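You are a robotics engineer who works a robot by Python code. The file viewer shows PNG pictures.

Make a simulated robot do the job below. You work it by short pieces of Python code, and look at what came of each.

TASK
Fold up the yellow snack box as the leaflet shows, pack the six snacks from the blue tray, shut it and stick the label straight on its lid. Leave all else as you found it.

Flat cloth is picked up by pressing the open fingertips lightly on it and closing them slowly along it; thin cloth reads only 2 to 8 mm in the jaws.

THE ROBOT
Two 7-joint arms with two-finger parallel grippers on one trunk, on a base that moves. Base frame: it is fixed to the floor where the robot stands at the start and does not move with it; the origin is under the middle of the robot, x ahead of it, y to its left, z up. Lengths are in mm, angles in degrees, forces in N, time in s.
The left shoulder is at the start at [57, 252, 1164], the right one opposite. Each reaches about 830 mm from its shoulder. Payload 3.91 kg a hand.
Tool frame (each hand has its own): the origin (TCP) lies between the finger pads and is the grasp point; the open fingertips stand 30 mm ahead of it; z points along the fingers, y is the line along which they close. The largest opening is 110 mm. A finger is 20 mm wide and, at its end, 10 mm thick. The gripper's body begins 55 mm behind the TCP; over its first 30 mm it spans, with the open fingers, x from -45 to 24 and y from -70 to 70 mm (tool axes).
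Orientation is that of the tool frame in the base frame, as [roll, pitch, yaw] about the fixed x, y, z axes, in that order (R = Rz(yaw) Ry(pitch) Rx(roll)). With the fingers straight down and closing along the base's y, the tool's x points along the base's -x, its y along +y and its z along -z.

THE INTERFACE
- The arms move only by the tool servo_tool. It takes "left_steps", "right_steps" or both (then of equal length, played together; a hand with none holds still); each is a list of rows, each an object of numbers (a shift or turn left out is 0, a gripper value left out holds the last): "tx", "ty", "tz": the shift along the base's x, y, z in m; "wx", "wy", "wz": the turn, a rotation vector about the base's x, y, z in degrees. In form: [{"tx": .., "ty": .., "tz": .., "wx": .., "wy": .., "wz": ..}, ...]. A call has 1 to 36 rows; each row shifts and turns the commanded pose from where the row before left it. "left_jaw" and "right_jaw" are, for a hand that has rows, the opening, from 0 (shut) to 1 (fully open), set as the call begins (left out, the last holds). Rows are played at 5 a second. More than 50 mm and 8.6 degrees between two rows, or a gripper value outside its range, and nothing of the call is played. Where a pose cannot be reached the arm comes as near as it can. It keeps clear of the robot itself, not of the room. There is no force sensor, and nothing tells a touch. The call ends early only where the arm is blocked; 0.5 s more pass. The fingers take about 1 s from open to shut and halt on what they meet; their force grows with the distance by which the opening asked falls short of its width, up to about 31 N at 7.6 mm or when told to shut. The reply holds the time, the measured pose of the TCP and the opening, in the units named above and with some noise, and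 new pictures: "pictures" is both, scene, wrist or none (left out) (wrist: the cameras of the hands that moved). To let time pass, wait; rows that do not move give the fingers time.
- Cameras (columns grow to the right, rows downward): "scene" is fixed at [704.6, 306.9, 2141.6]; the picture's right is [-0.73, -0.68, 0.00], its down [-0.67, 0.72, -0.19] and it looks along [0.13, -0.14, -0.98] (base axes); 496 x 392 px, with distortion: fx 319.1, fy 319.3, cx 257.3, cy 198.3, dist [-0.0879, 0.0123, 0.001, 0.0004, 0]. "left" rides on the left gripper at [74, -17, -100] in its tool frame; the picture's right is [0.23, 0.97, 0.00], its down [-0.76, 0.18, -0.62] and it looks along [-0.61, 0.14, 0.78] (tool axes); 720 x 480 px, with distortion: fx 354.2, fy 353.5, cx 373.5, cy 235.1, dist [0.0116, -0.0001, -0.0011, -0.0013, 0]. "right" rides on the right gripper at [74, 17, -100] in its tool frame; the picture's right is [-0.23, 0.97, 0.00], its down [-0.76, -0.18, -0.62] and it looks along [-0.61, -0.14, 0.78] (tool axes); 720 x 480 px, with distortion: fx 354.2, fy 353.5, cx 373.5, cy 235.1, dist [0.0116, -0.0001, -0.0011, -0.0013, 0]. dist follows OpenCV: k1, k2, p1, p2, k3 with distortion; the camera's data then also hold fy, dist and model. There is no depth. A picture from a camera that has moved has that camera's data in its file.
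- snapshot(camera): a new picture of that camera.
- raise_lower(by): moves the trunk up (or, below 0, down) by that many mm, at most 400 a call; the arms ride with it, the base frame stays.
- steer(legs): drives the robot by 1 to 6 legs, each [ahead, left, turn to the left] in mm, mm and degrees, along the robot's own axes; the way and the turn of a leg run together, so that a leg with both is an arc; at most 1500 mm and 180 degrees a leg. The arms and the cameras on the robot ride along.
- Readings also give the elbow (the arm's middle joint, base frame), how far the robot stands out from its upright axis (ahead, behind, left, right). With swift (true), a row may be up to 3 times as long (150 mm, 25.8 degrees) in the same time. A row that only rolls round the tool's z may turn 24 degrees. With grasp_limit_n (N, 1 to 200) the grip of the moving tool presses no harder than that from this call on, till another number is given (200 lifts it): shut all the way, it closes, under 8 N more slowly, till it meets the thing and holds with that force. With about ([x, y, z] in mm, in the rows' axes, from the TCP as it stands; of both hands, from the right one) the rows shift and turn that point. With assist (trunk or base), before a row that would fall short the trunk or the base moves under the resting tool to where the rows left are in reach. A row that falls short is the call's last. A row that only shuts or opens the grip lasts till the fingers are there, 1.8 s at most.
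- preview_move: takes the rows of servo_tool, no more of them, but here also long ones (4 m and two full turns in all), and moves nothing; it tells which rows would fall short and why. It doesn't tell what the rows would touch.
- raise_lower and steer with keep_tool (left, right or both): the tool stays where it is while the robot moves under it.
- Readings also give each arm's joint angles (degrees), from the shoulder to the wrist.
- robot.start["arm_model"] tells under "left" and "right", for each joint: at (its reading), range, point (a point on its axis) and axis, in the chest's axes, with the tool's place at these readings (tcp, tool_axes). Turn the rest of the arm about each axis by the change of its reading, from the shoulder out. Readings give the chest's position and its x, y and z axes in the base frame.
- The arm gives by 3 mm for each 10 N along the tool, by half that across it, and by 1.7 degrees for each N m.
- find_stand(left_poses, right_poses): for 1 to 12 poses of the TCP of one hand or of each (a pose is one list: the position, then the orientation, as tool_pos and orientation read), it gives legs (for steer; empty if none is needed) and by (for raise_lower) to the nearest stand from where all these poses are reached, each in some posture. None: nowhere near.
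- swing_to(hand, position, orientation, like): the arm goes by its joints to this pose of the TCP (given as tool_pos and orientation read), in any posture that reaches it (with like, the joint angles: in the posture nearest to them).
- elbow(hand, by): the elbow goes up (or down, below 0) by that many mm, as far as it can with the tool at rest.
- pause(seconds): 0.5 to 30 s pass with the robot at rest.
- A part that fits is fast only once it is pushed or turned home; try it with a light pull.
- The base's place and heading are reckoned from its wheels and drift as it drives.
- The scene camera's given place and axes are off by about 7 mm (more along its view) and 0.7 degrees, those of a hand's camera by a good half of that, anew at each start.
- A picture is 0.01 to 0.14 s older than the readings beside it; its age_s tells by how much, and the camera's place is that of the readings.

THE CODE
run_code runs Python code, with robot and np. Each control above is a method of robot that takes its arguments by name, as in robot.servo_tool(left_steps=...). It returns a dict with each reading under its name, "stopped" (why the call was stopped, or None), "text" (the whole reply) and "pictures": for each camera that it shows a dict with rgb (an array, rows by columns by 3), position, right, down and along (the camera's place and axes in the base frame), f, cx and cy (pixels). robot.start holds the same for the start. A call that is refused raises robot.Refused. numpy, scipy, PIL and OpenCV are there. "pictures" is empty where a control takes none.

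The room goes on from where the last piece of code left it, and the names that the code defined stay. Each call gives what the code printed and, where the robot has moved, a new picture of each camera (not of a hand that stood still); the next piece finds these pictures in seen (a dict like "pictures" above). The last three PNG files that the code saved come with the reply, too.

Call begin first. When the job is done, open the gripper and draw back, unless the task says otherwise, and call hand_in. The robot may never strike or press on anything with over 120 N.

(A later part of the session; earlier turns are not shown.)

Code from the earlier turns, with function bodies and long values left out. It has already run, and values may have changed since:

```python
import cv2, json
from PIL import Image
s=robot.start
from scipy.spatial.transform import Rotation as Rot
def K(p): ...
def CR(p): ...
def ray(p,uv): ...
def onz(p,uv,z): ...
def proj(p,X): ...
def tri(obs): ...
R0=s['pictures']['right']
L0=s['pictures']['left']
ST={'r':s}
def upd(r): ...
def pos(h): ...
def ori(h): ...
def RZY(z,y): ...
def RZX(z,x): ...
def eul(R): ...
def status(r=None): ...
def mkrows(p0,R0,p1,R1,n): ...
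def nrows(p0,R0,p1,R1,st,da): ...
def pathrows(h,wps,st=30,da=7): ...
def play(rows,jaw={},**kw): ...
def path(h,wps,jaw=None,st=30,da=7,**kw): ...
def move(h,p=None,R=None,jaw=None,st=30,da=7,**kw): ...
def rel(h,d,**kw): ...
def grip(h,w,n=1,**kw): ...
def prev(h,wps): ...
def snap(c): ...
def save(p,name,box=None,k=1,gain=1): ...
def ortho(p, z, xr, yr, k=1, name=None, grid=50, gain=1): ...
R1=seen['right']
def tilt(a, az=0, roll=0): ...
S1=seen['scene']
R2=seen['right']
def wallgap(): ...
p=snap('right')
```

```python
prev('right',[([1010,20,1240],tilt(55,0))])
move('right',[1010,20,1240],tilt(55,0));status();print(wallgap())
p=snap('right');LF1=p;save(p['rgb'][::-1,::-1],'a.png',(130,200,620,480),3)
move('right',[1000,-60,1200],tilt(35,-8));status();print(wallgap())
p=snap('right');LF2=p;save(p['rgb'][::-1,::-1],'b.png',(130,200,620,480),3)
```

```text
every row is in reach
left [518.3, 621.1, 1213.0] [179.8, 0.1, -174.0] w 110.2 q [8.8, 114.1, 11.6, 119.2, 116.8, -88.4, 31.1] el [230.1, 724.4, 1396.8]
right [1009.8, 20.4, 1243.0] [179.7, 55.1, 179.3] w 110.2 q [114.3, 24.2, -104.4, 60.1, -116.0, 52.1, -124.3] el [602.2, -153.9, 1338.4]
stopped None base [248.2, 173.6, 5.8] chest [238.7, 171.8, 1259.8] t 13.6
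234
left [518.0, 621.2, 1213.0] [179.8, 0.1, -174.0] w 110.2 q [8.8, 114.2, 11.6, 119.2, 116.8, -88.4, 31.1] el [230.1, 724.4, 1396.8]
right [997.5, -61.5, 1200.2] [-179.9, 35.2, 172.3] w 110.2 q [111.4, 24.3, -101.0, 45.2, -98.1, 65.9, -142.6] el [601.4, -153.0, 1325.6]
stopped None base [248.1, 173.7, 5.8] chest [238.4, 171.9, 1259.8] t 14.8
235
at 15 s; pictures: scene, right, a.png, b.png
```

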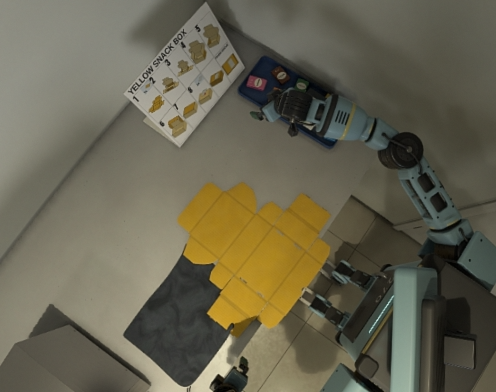

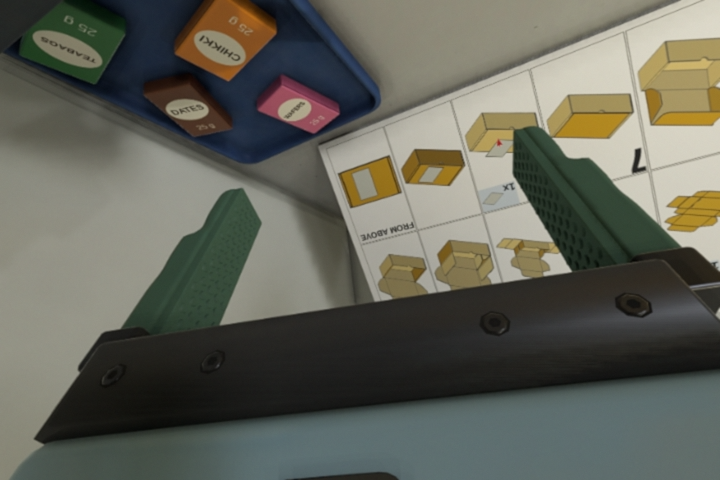

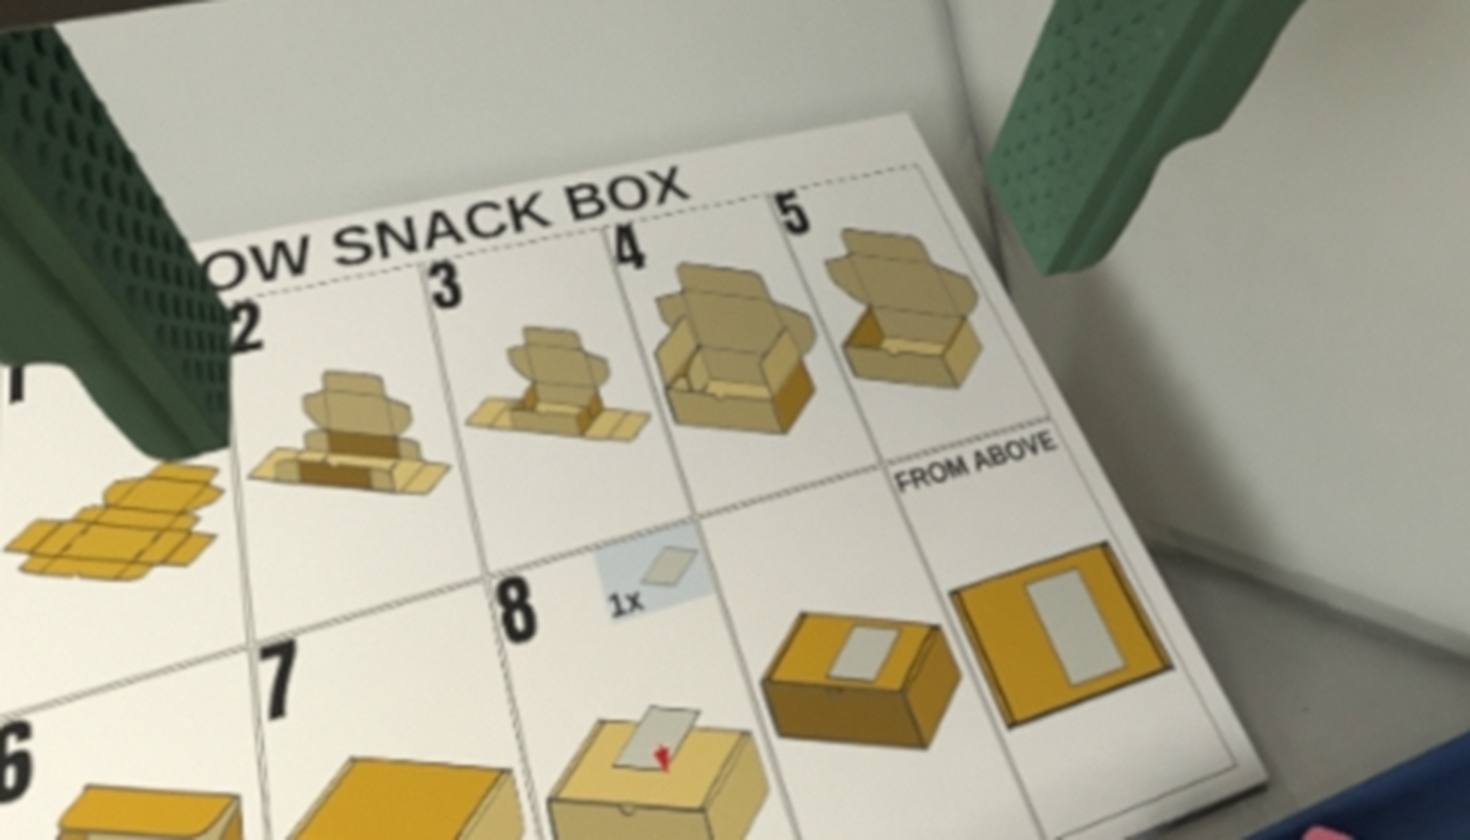

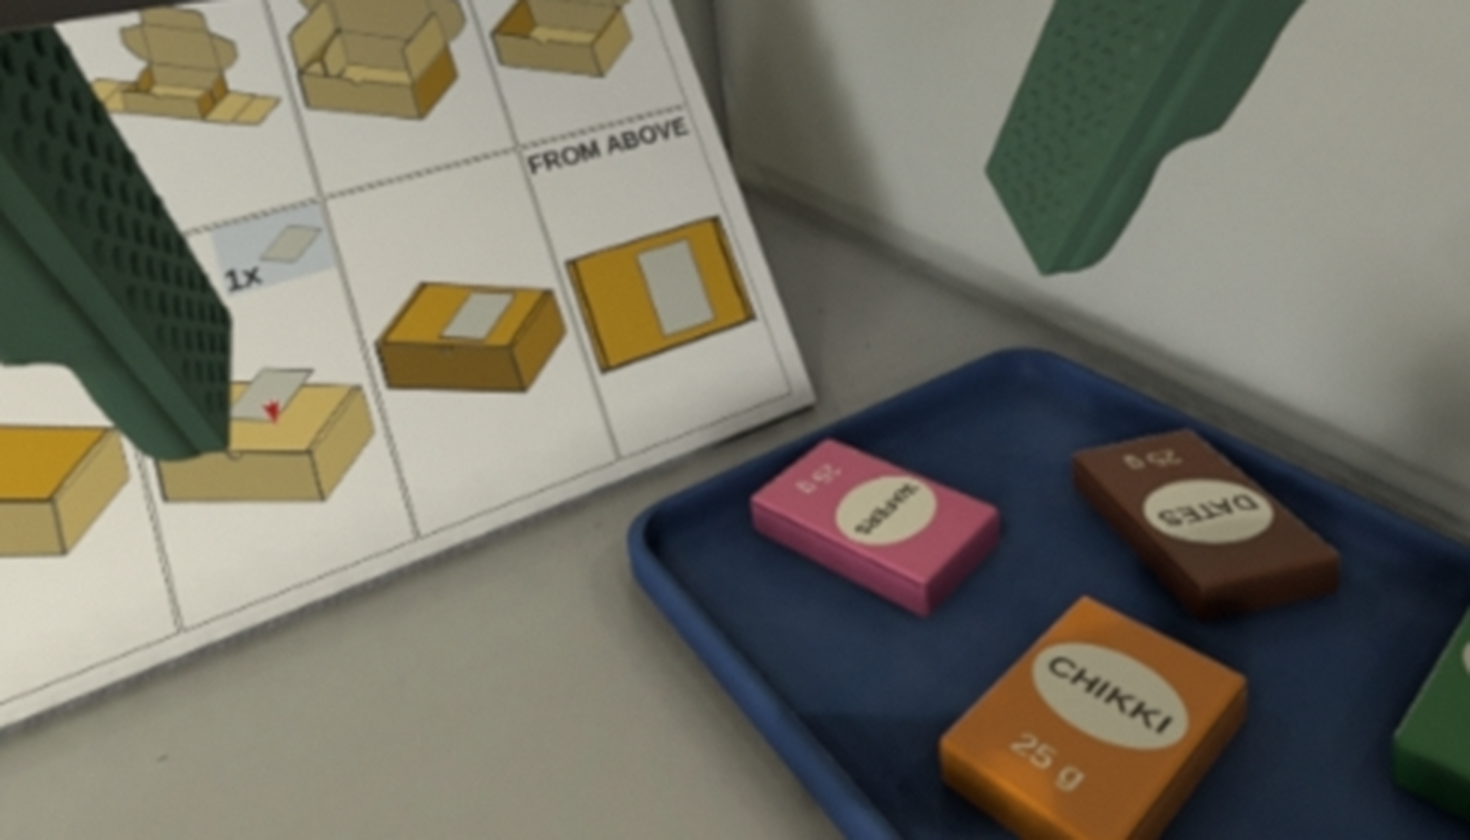

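```python
def rect(p,c,w,h,name,m=40):
    c=np.array(c,np.float32)
    H=cv2.getPerspectiveTransform(c,np.array([[m,m],[m+w,m],[m+w,m+h],[m,m+h]],np.float32))
    o=cv2.warpPerspective(p,H,(w+2*m,h+2*m),flags=cv2.INTER_CUBIC);Image.fromarray(o).save(name);return o
a=np.ascontiguousarray(LF1['rgb'][::-1,::-1])
c=np.array([(950,592),(1107,541),(1173,667),(1010,727)])/3+[130,200]-0.33
rect(a,c,900,600,'a.png')
save(LF1['rgb'][::-1,::-1],'b.png',(200,260,470,400),5)
move('right',[900,80,1280],tilt(20,5))
move('right',[760,250,1330],tilt(0,5));status()
```

```text
left [518.3, 620.8, 1212.9] [179.7, 0.0, -174.0] w 110.2 q [8.6, 114.2, 11.6, 119.1, 116.8, -88.3, 31.1] el [230.1, 724.4, 1396.8]
right [759.3, 247.4, 1330.6] [-179.8, 0.4, -175.3] w 110.2 q [125.6, -10.7, -90.0, 31.3, -71.1, 110.1, -133.4] el [559.9, 44.0, 1406.4]
stopped None base [248.1, 173.6, 5.8] chest [238.5, 171.5, 1259.9] t 18.9
at 19 s; pictures: scene, right, a.png, b.png
```

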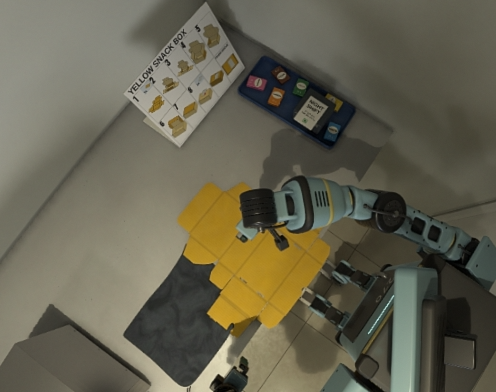

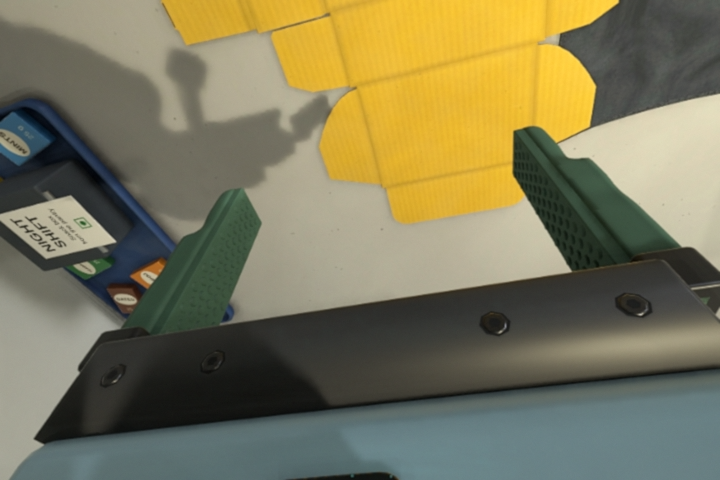

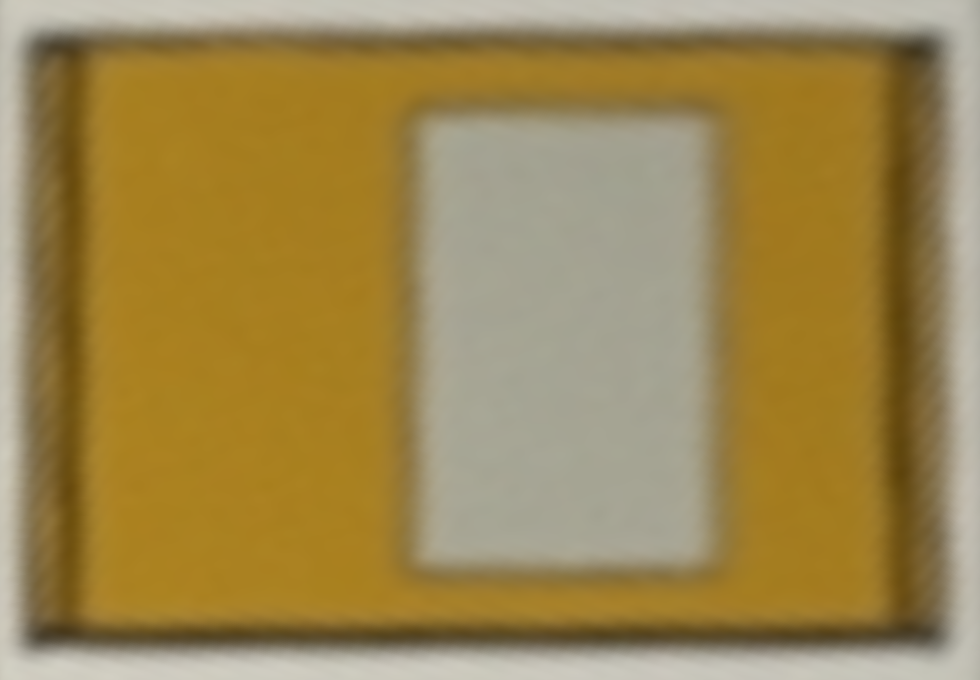

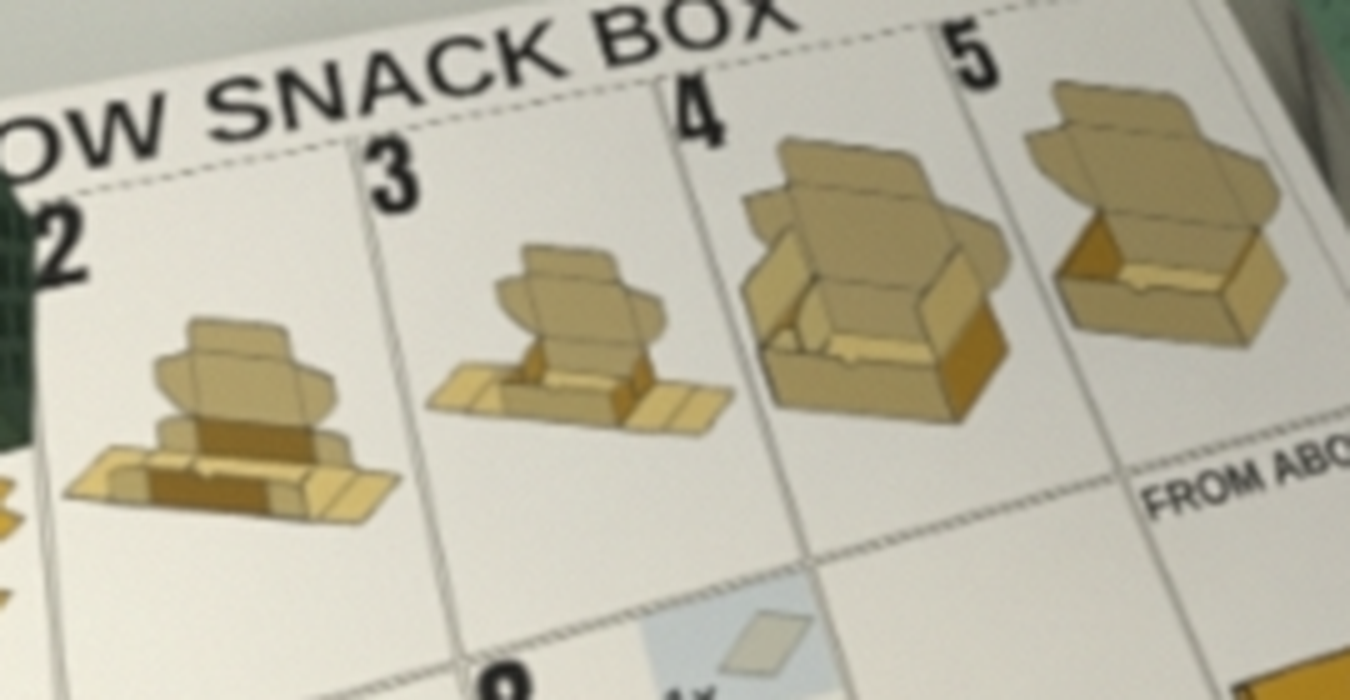

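```python
move('right',[640,150,1300],tilt(0,5));
upd(robot.steer(legs=[[0,95,0]]));status()
move('right',[600,270,1280],tilt(-15,5));status()
B1=snap('right')
ortho(B1,990,(480,1060),(0,620),2,'a.png',50,1)
```

```text
left [507.4, 715.9, 1214.2] [179.8, 0.1, -173.9] w 110.2 q [7.8, 114.3, 11.7, 119.0, 116.7, -88.0, 31.0] el [216.9, 818.3, 1398.1]
right [628.9, 245.7, 1298.8] [-179.8, -0.4, -174.6] w 110.2 q [128.6, 21.2, -89.7, 93.3, -59.8, 99.5, -104.5] el [557.4, -47.3, 1422.5]
stopped None base [240.6, 263.8, 6.1] chest [228.8, 264.5, 1261.1] t 22.5
left [507.6, 715.4, 1214.4] [179.8, 0.1, -173.9] w 110.2 q [7.8, 114.4, 11.7, 119.0, 116.7, -88.0, 31.0] el [216.9, 818.3, 1398.1]
right [599.8, 270.0, 1280.5] [179.8, -15.1, -175.0] w 110.2 q [123.8, 16.5, -88.8, 88.7, -49.8, 102.3, -101.7] el [572.9, -19.5, 1405.1]
stopped None base [240.6, 264.0, 6.1] chest [229.0, 264.1, 1261.1] t 23.5
at 24 s; pictures: scene, right, left, a.png
```

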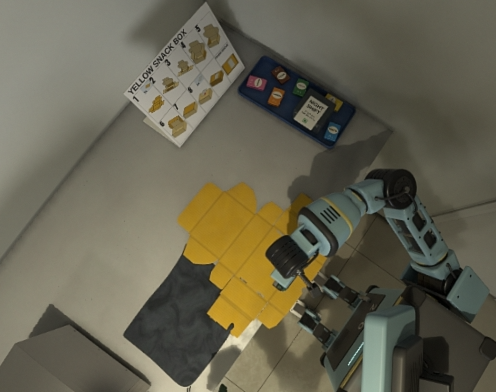

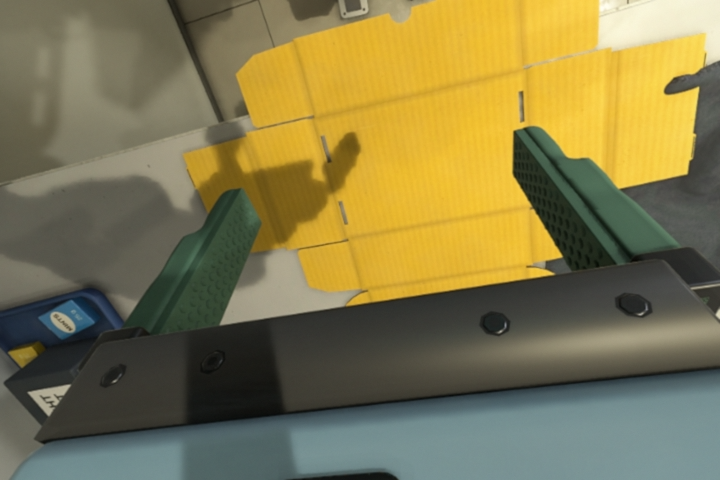

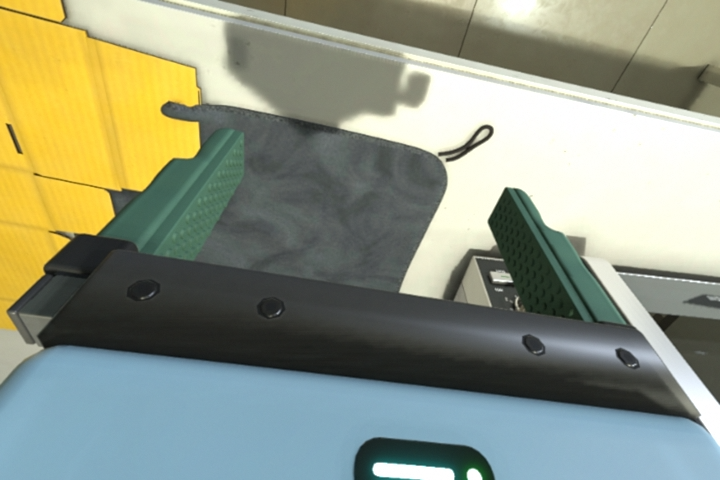

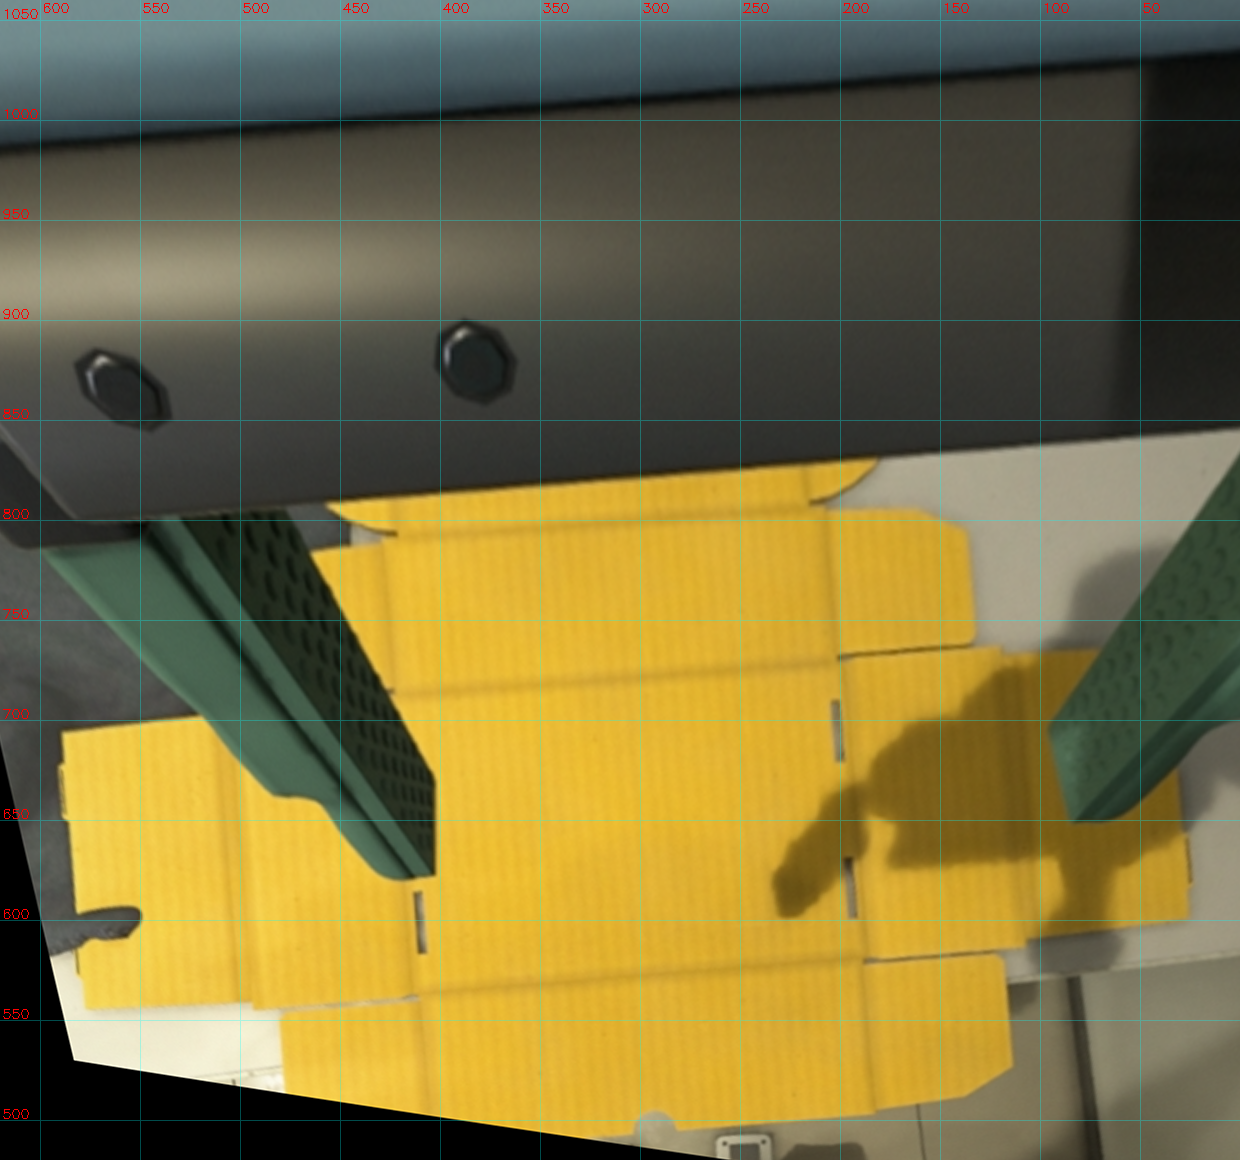

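```python
V=[('right',B1)]
def shot(h):
    robot.pause(seconds=0.5)
    r=robot.snapshot(camera=h); p=r['pictures'][h]
    if h+'_tool_pos' in r: upd(r)
    return p
for p_,R_ in [([640,300,1150],tilt(-10,5)),([680,260,1150],tilt(0,50)),([660,200,1130],tilt(10,90)),([560,300,1130],tilt(5,5)),([640,200,1150],tilt(-10,-20))]:
    move('right',p_,R_);print(ST['r']['right_joint angles'],wallgap());V.append(('right',shot('right')))
move('right',[620,-20,1200],tilt(10,20))
for p_,R_ in [([600,400,1250],tilt(-12,5)),([640,320,1150],tilt(-10,5)),([680,360,1150],tilt(0,-40)),([660,420,1130],tilt(10,-85)),([560,300,1130],tilt(5,5))]:
    move('left',p_,R_);print(ST['r']['left_joint angles']);V.append(('left',shot('left')))
move('left',[560,620,1200],tilt(10,-10));status()
S2=snap('scene')
ims=[cv2.resize(p['rgb'],(480,320)) for h,p in V]+[np.zeros((320,480,3),np.uint8)]
Image.fromarray(np.vstack([np.hstack(ims[i:i+3]) for i in range(0,12,3)])).save('a.png')
```

```text
off by [ 3.9  0.9 -1.6]
[113.7, 12.6, -97.6, 88.4, -64.3, 89.1, -105.1] 395
[112.4, 20.3, -95.4, 94.7, -76.5, 88.7, -150.0] 351
off by [ 5.8 22.2  7.2]
[95.6, 29.6, -75.7, 105.2, -88.2, 96.9, -172.5] 299
[101.1, 13.8, -82.3, 114.7, -88.2, 97.6, -77.9] 387
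[98.0, 31.7, -77.2, 104.6, -76.1, 100.6, -78.5] 287
off by [-10.1  37.   -1.7]
[-58.6, 146.8, 90.5, 102.5, 122.7, -102.1, 72.2]
off by [-49.5 116.7  95.3]
[-58.6, 146.9, 90.1, 102.5, 122.7, -101.8, 72.1]
off by [-89.2  76.6  96. ]
[-56.1, 146.6, 87.0, 102.8, 123.8, -99.6, 70.7]
[-62.5, 146.4, 74.7, 103.7, 109.3, -73.3, -25.3]
off by [ 85.6 105.4  -0.4]
[-65.8, 146.7, 79.7, 107.2, 104.4, -75.7, -8.0]
left [560.3, 618.9, 1198.1] [-179.8, 10.1, 170.0] w 110.2 q [-36.0, 111.1, 60.6, 124.6, 105.6, -85.4, 36.3] el [296.7, 828.3, 1354.7]
right [622.0, -19.8, 1201.4] [-180.0, 10.2, -159.9] w 110.2 q [100.6, 71.2, -68.4, 125.7, -80.9, 101.8, -138.4] el [435.1, -276.3, 1278.2]
stopped None base [240.6, 264.0, 6.1] chest [226.0, 264.5, 1262.3] t 49.2
at 49 s; pictures: scene, right, left, a.png
```

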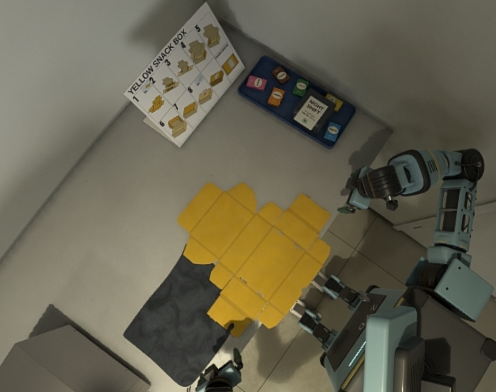

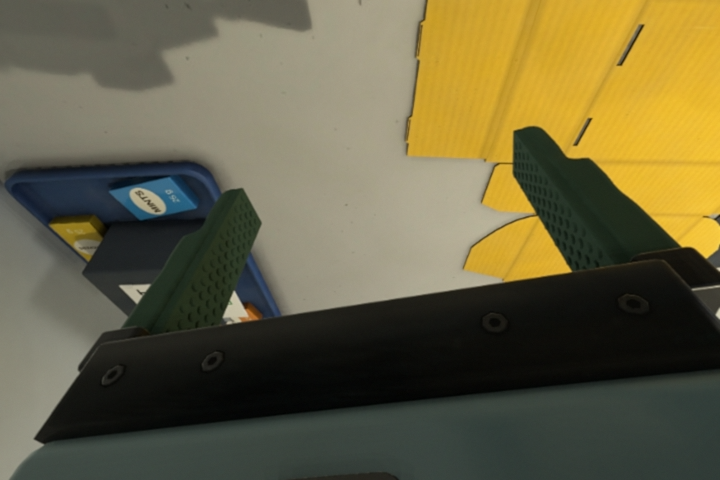

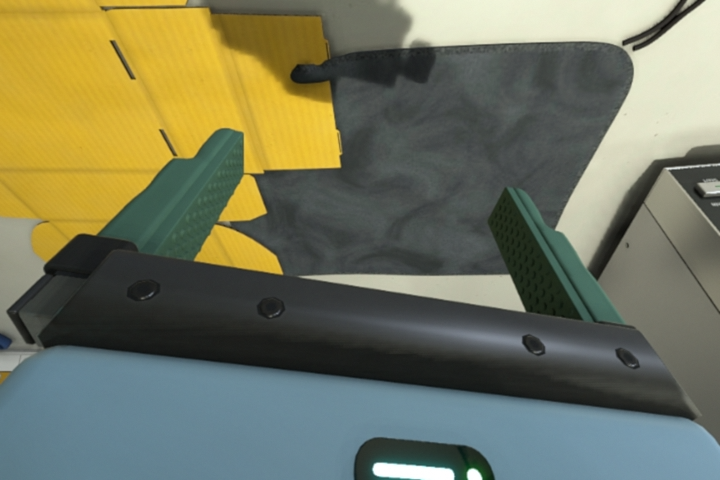

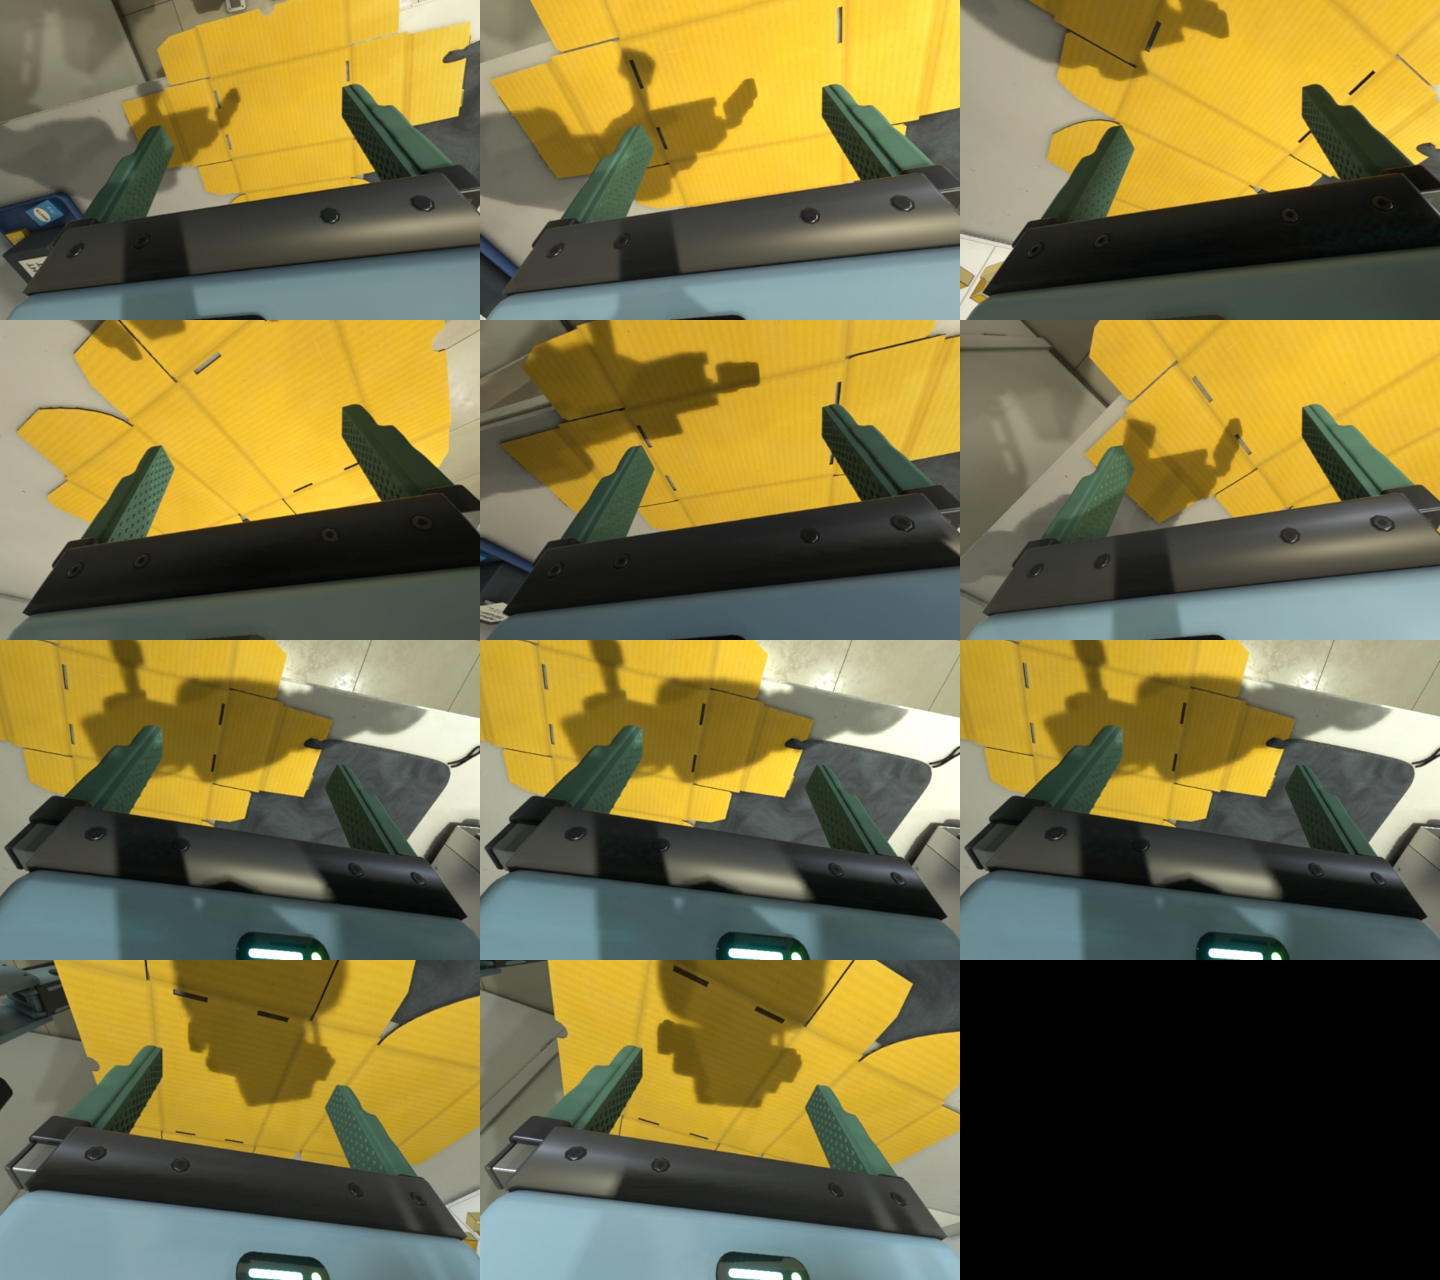

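```python
from scipy.optimize import least_squares
AM=s['arm_model']
def chest():
    r=ST['r'];return np.array(r['chest position'],float),np.array(r['chest axes'],float).T
def fk(h,q,ch=None,pts=False):
    m=AM[h];R=np.eye(3);t=np.zeros(3);P=[]
    for i in range(7):
        a=np.array(m['axis'][i],float);a/=np.linalg.norm(a);p=np.array(m['point'][i],float)
        P.append(R@p+t)
        th=np.radians(q[i]-m['at'][i]);Kx=np.array([[0,-a[2],a[1]],[a[2],0,-a[0]],[-a[1],a[0],0]])
        Ri=np.eye(3)+np.sin(th)*Kx+(1-np.cos(th))*Kx@Kx
        t=t+R@(p-Ri@p);R=R@Ri
    c,C=ch or chest()
    tcp=C@(R@np.array(m['tcp'])+t)+c;Rt=C@R@np.array(m['tool_axes']).T
    if pts: return tcp,Rt,np.array(P)@C.T+c
    return tcp,Rt
def ik(h,p,R,q0,ch=None,wq=0.02,wm=0.0):
    rg=np.array(AM[h]['range'],float);Rm=R.as_matrix();q0=np.clip(np.array(q0,float),rg[:,0]+1.1,rg[:,1]-1.1)
    mid=rg.mean(1);hw=(rg[:,1]-rg[:,0])/2;ch=ch or chest()
    def f(q):
        t,Rt=fk(h,q,ch);E=Rm.T@Rt
        return np.r_[t-p,200*(E-np.eye(3)).ravel(),wq*(q-q0),wm*((q-mid)/hw)**3]
    r=least_squares(f,q0,bounds=(rg[:,0]+1,rg[:,1]-1),max_nfev=60)
    t,Rt=fk(h,r.x,ch)
    return r.x,np.linalg.norm(t-p),np.degrees(Rot.from_matrix(Rm.T@Rt).magnitude())
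for h in('left','right'):
    t,Rt,P=fk(h,ST['r'][h+'_joint angles'],pts=True);print(t-pos(h),np.degrees((Rot.from_matrix(Rt)*ori(h).inv()).magnitude()),P[3],ST['r'][h+'_elbow'])
V.append(('right',seen['right']));V.append(('left',seen['left']));V.append(('right',R1 if False else B1))
V.pop()
def ymask(a):
    a=a.astype(float);return np.clip(((a[...,0]-a[...,2])/(a[...,0]+25)-0.25)/0.3,0,1).astype(np.float32)
def gmask(a):
    a=a.astype(float);return (a[...,1]>a[...,0]+6)
F=[(695,202),(616,194),(599,410),(678,417),(600,25),(732,38),(732,201),(579,188),(714,423),(561,411),(556,578),(693,589),(527,114),(583,119),(741,133),(503,293),(808,215),(793,421),(553,480)]
def patch(p,c,r,z=990):
    return ortho(p,z,(c[0]-r,c[0]+r),(c[1]-r,c[1]+r),3,None,0)
obs=[]
for fi,c in enumerate(F):
    c=np.array(c,float);cand=[]
    for vi,(h,p) in enumerate(V):
        uv=proj(p,[[c[0]+a,c[1]+b,990] for a in(-22,22) for b in(-22,22)])
        if uv.min()<2 or uv[:,0].max()>718 or uv[:,1].max()>255: continue
        pa=patch(p,c,28)
        if gmask(pa[20:-20,20:-20]).mean()>0.04 and fi not in (11,8,17): continue
        d=np.array([c[0],c[1],990])-p['position'];q=-d[2]/np.linalg.norm(d)**2
        cand.append((q,vi,pa))
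    if len(cand)<2: continue
    cand.sort(key=lambda x:-x[0]);ref=ymask(cand[0][2])[27:-27,27:-27]
    out=[]
    for q,vi,pa in cand:
        m=cv2.matchTemplate(ymask(pa),ref,cv2.TM_CCOEFF_NORMED);_,sc,_,l=cv2.minMaxLoc(m)
        if sc>0.75:
            X=np.array([c[0]-(l[1]-27)/3,c[1]-(l[0]-27)/3,990]);obs.append((vi,fi,proj(V[vi][1],X)[0]));out.append((vi,round(sc,2),round(X[0]-c[0],1),round(X[1]-c[1],1)))
    print(fi,[tuple(map(float,o)) for o in out])
```

```text
[0.3 1.9 0.3] 0.21935646427346822 [ 295.8  828.1 1355. ] [296.7, 828.3, 1354.7]
[-0.3  1.6  0.1] 0.12266766406673031 [ 436.8 -274.3 1279.1] [435.1, -276.3, 1278.2]
0 [(3.0, 1.0, 0.0, 0.0), (2.0, 0.99, -2.0, 0.7), (5.0, 0.97, 1.3, 1.3), (0.0, 0.96, -1.0, 2.0), (7.0, 0.97, 3.3, 3.3), (8.0, 0.97, 2.7, 1.3), (6.0, 0.96, 2.3, 3.3), (11.0, 0.87, -2.3, 3.3)]
1 [(5.0, 1.0, 0.0, 0.0), (1.0, 0.89, -1.3, -0.3), (0.0, 0.97, -2.3, 1.0), (11.0, 0.93, -2.0, 2.7), (7.0, 0.98, 3.0, 2.0), (8.0, 0.98, 2.7, 0.3), (6.0, 0.98, 2.3, 2.3)]
2 [(8.0, 1.0, 0.0, 0.0), (6.0, 0.77, -1.0, 1.0), (12.0, 0.76, 2.3, -0.7)]
3 [(9.0, 1.0, 0.0, 0.0), (10.0, 0.95, 2.0, 1.7)]
4 [(5.0, 1.0, 0.0, 0.0), (0.0, 0.99, -2.0, 1.3)]
6 [(3.0, 1.0, 0.0, 0.0), (2.0, 0.82, -2.3, -0.3), (5.0, 0.91, 0.7, 0.7), (7.0, 0.92, 2.7, 3.0), (8.0, 0.93, 2.3, 1.0), (6.0, 0.91, 1.7, 2.3)]
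7 [(5.0, 1.0, 0.0, 0.0), (1.0, 0.98, -2.0, 0.0), (0.0, 0.87, -1.7, 0.7)]
8 [(9.0, 1.0, 0.0, 0.0), (10.0, 0.96, 1.3, 0.7)]
9 [(4.0, 1.0, 0.0, 0.0), (8.0, 0.82, 1.0, -1.3)]
10 [(8.0, 1.0, 0.0, 0.0), (7.0, 1.0, 0.3, 1.3), (6.0, 1.0, 0.0, 0.3)]
11 [(12.0, 1.0, 0.0, 0.0), (8.0, 1.0, -3.7, 1.0), (7.0, 1.0, -3.3, 2.3), (6.0, 1.0, -4.0, 1.3), (0.0, 1.0, -4.7, 5.7)]
13 [(5.0, 1.0, 0.0, 0.0), (1.0, 1.0, -1.7, -0.3), (4.0, 0.99, -0.3, 1.0), (0.0, 0.99, -2.0, 0.7)]
14 [(7.0, 1.0, 0.0, 0.0), (8.0, 1.0, -0.3, -2.0), (6.0, 1.0, -1.3, 0.3)]
16 [(3.0, 1.0, 0.0, 0.0), (12.0, 0.95, 6.0, 1.3)]
17 [(9.0, 1.0, 0.0, 0.0), (10.0, 1.0, 1.7, 1.7)]
18 [(8.0, 1.0, 0.0, 0.0), (7.0, 1.0, 0.3, 1.3), (6.0, 1.0, 0.0, 0.7), (0.0, 0.99, -2.7, 4.3)]
at 49 s; pictures: none, as the robot has not moved
```

```python
CAL={'left':np.zeros(6),'right':np.zeros(6),'scene':np.zeros(6)}
def fix(p,h,c=None):
    c=CAL[h] if c is None else c
    if p.get('fixed'): return p
    M=CR(p);q=dict(p);q['position']=np.array(p['position'],float)+M.T@c[:3]
    M2=Rot.from_rotvec(np.radians(c[3:])).as_matrix().T@M
    q['right'],q['down'],q['along']=M2;q['fixed']=True;return q
def toolcam(h):
    sg=1 if h=='right' else -1
    p=dict(V[0][1]) 
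    # camera in tool frame from the start picture
    p0=s['pictures'][h];Rt=Rot.from_euler('xyz',s[h+'_orientation'],degrees=True).as_matrix()
    p['position']=np.array([74,17*sg,-100.]);M=CR(p0)@Rt;p['right'],p['down'],p['along']=M;return p
for h in('left','right'):
    print(h,toolcam(h)['along']*100,proj(toolcam(h),[(a,b,30) for b in(-55,55) for a in(-10,10)]))
fids=sorted(set(o[1] for o in obs))
def res(x):
    cal={'left':x[:6],'right':x[6:12]};z=x[12];P=x[13:].reshape(-1,2)
    FV=[fix(p,h,cal[h]) for h,p in V];r=[]
    for vi,fi,uv in obs:
        r+=list((onz(FV[vi],uv,z)[:2]-P[fids.index(fi)])/0.7)
    for h in cal: r+=list(cal[h][:3]/2.5)+list(cal[h][3:]/0.3)
    return np.array(r)
x0=np.r_[np.zeros(12),990,np.array([F[i] for i in fids],float).ravel()]
o=least_squares(res,x0,loss='soft_l1');np.set_printoptions(precision=2)
print(o.x[:13],np.std(o.fun),np.sqrt(np.diag(np.linalg.inv(o.jac.T@o.jac)))[:13])
save(seen['right'],'a.png',(180,100,600,300),3);save(seen['left'],'b.png',(180,100,600,300),3)
```

```text
left [-60.5  14.1  78.4] [[237.9 179. ]
 [237.5 133.8]
 [484.4 226.6]
 [504.  190. ]]
right [-60.5 -14.2  78.3] [[262.5 226.3]
 [242.7 189.7]
 [508.8 178.6]
 [509.1 133.5]]
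[  0.41  -1.19  -4.36  -0.09  -0.3    0.21  -0.37  -0.57  -0.3   -0.35  -0.31  -0.11 992.55] 0.7854642595226451 [1.34 1.5  1.48 0.2  0.17 0.11 0.94 1.22 1.   0.15 0.12 0.12 1.07]
at 49 s; pictures: a.png, b.png
```

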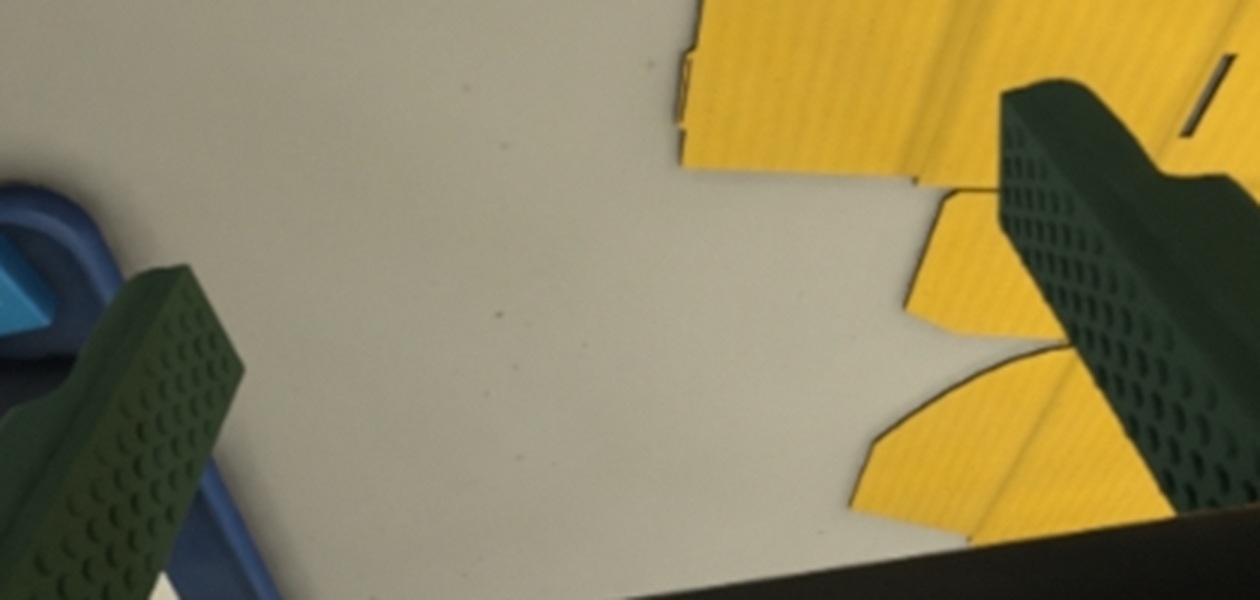

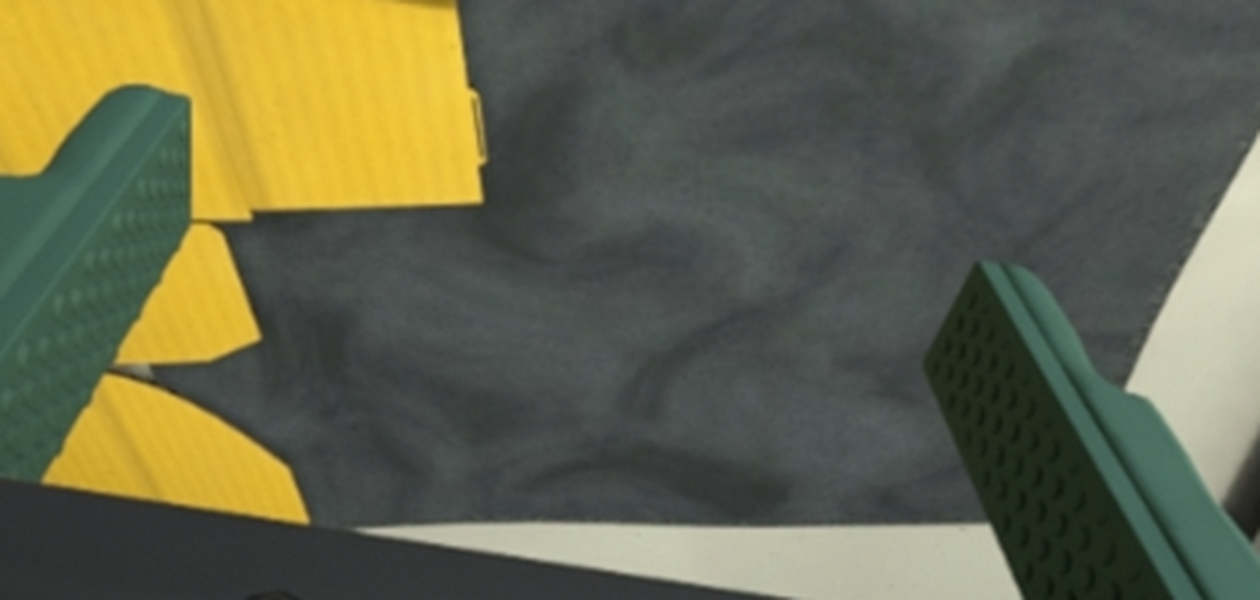

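```python
TIP={'right':[((1,-1),(242.7,188)),((-1,-1),(261,222.5)),((1,1),(513.5,130.5)),((-1,1),(513,173))],
 'left':[((1,-1),(243,132)),((-1,-1),(243.3,173.5)),((1,1),(505.8,186.8)),((-1,1),(487.7,220.5))]}
def res2(x):
    r=list(res(x[:-2]));cal={'left':x[:6],'right':x[6:12]}
    for h in TIP:
        c=fix(toolcam(h),h,cal[h])
        for (a,b),uv in TIP[h]: r+=list((proj(c,[a*x[-2],b*55,x[-1]])[0]-uv)/1.0)
    r.append((x[-1]-30)/0.5)
    return np.array(r)
o2=least_squares(res2,np.r_[o.x,9.5,30],loss='soft_l1');print(o2.x[:13],o2.x[-2:],o2.fun[-17:],np.std(o2.fun))
CAL['left']=o2.x[:6];CAL['right']=o2.x[6:12];ZB=o2.x[12]
class Fr:
    def __init__(s,x,y,z,a): s.o=np.array([x,y,z],float);s.a=a;s.R=Rot.from_euler('z',a,degrees=True)
    def w(s,p): return s.R.apply(np.array(p,float))+s.o
    def l(s,p): return s.R.inv().apply(np.array(p,float)-s.o)
def orthoF(p,fr,z,xr,yr,k=2,name=None,grid=20,gain=1):
    q=dict(p);q['position']=fr.l(p['position']);q['right'],q['down'],q['along']=fr.R.inv().apply(CR(p))
    return ortho(q,z,xr,yr,k,name,grid,gain)
BF=Fr(647,306,ZB,4.6)
orthoF(fix(B1,'right'),BF,0,(-170,180),(-300,300),2.5,'a.png',25)
orthoF(fix(V[3][1],'right'),BF,0,(-20,400),(-200,200),2.5,'b.png',25)
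orthoF(fix(V[11][1],'right'),BF,0,(-100,320),(-300,0),3,'c.png',25)
```

```text
[ -0.97   3.07  -1.54   0.4   -0.25   0.32   0.3    0.38   1.66  -0.3   -0.35  -0.08 992.48] [ 9.25 29.95] [ 1.05 -0.1   1.3  -0.32 -0.64  0.54 -0.68  0.64 -0.    0.5  -0.11  0.67 -0.29 -0.19  0.03  0.18 -0.09] 0.8741942705872056
at 49 s; pictures: a.png, b.png, c.png
```

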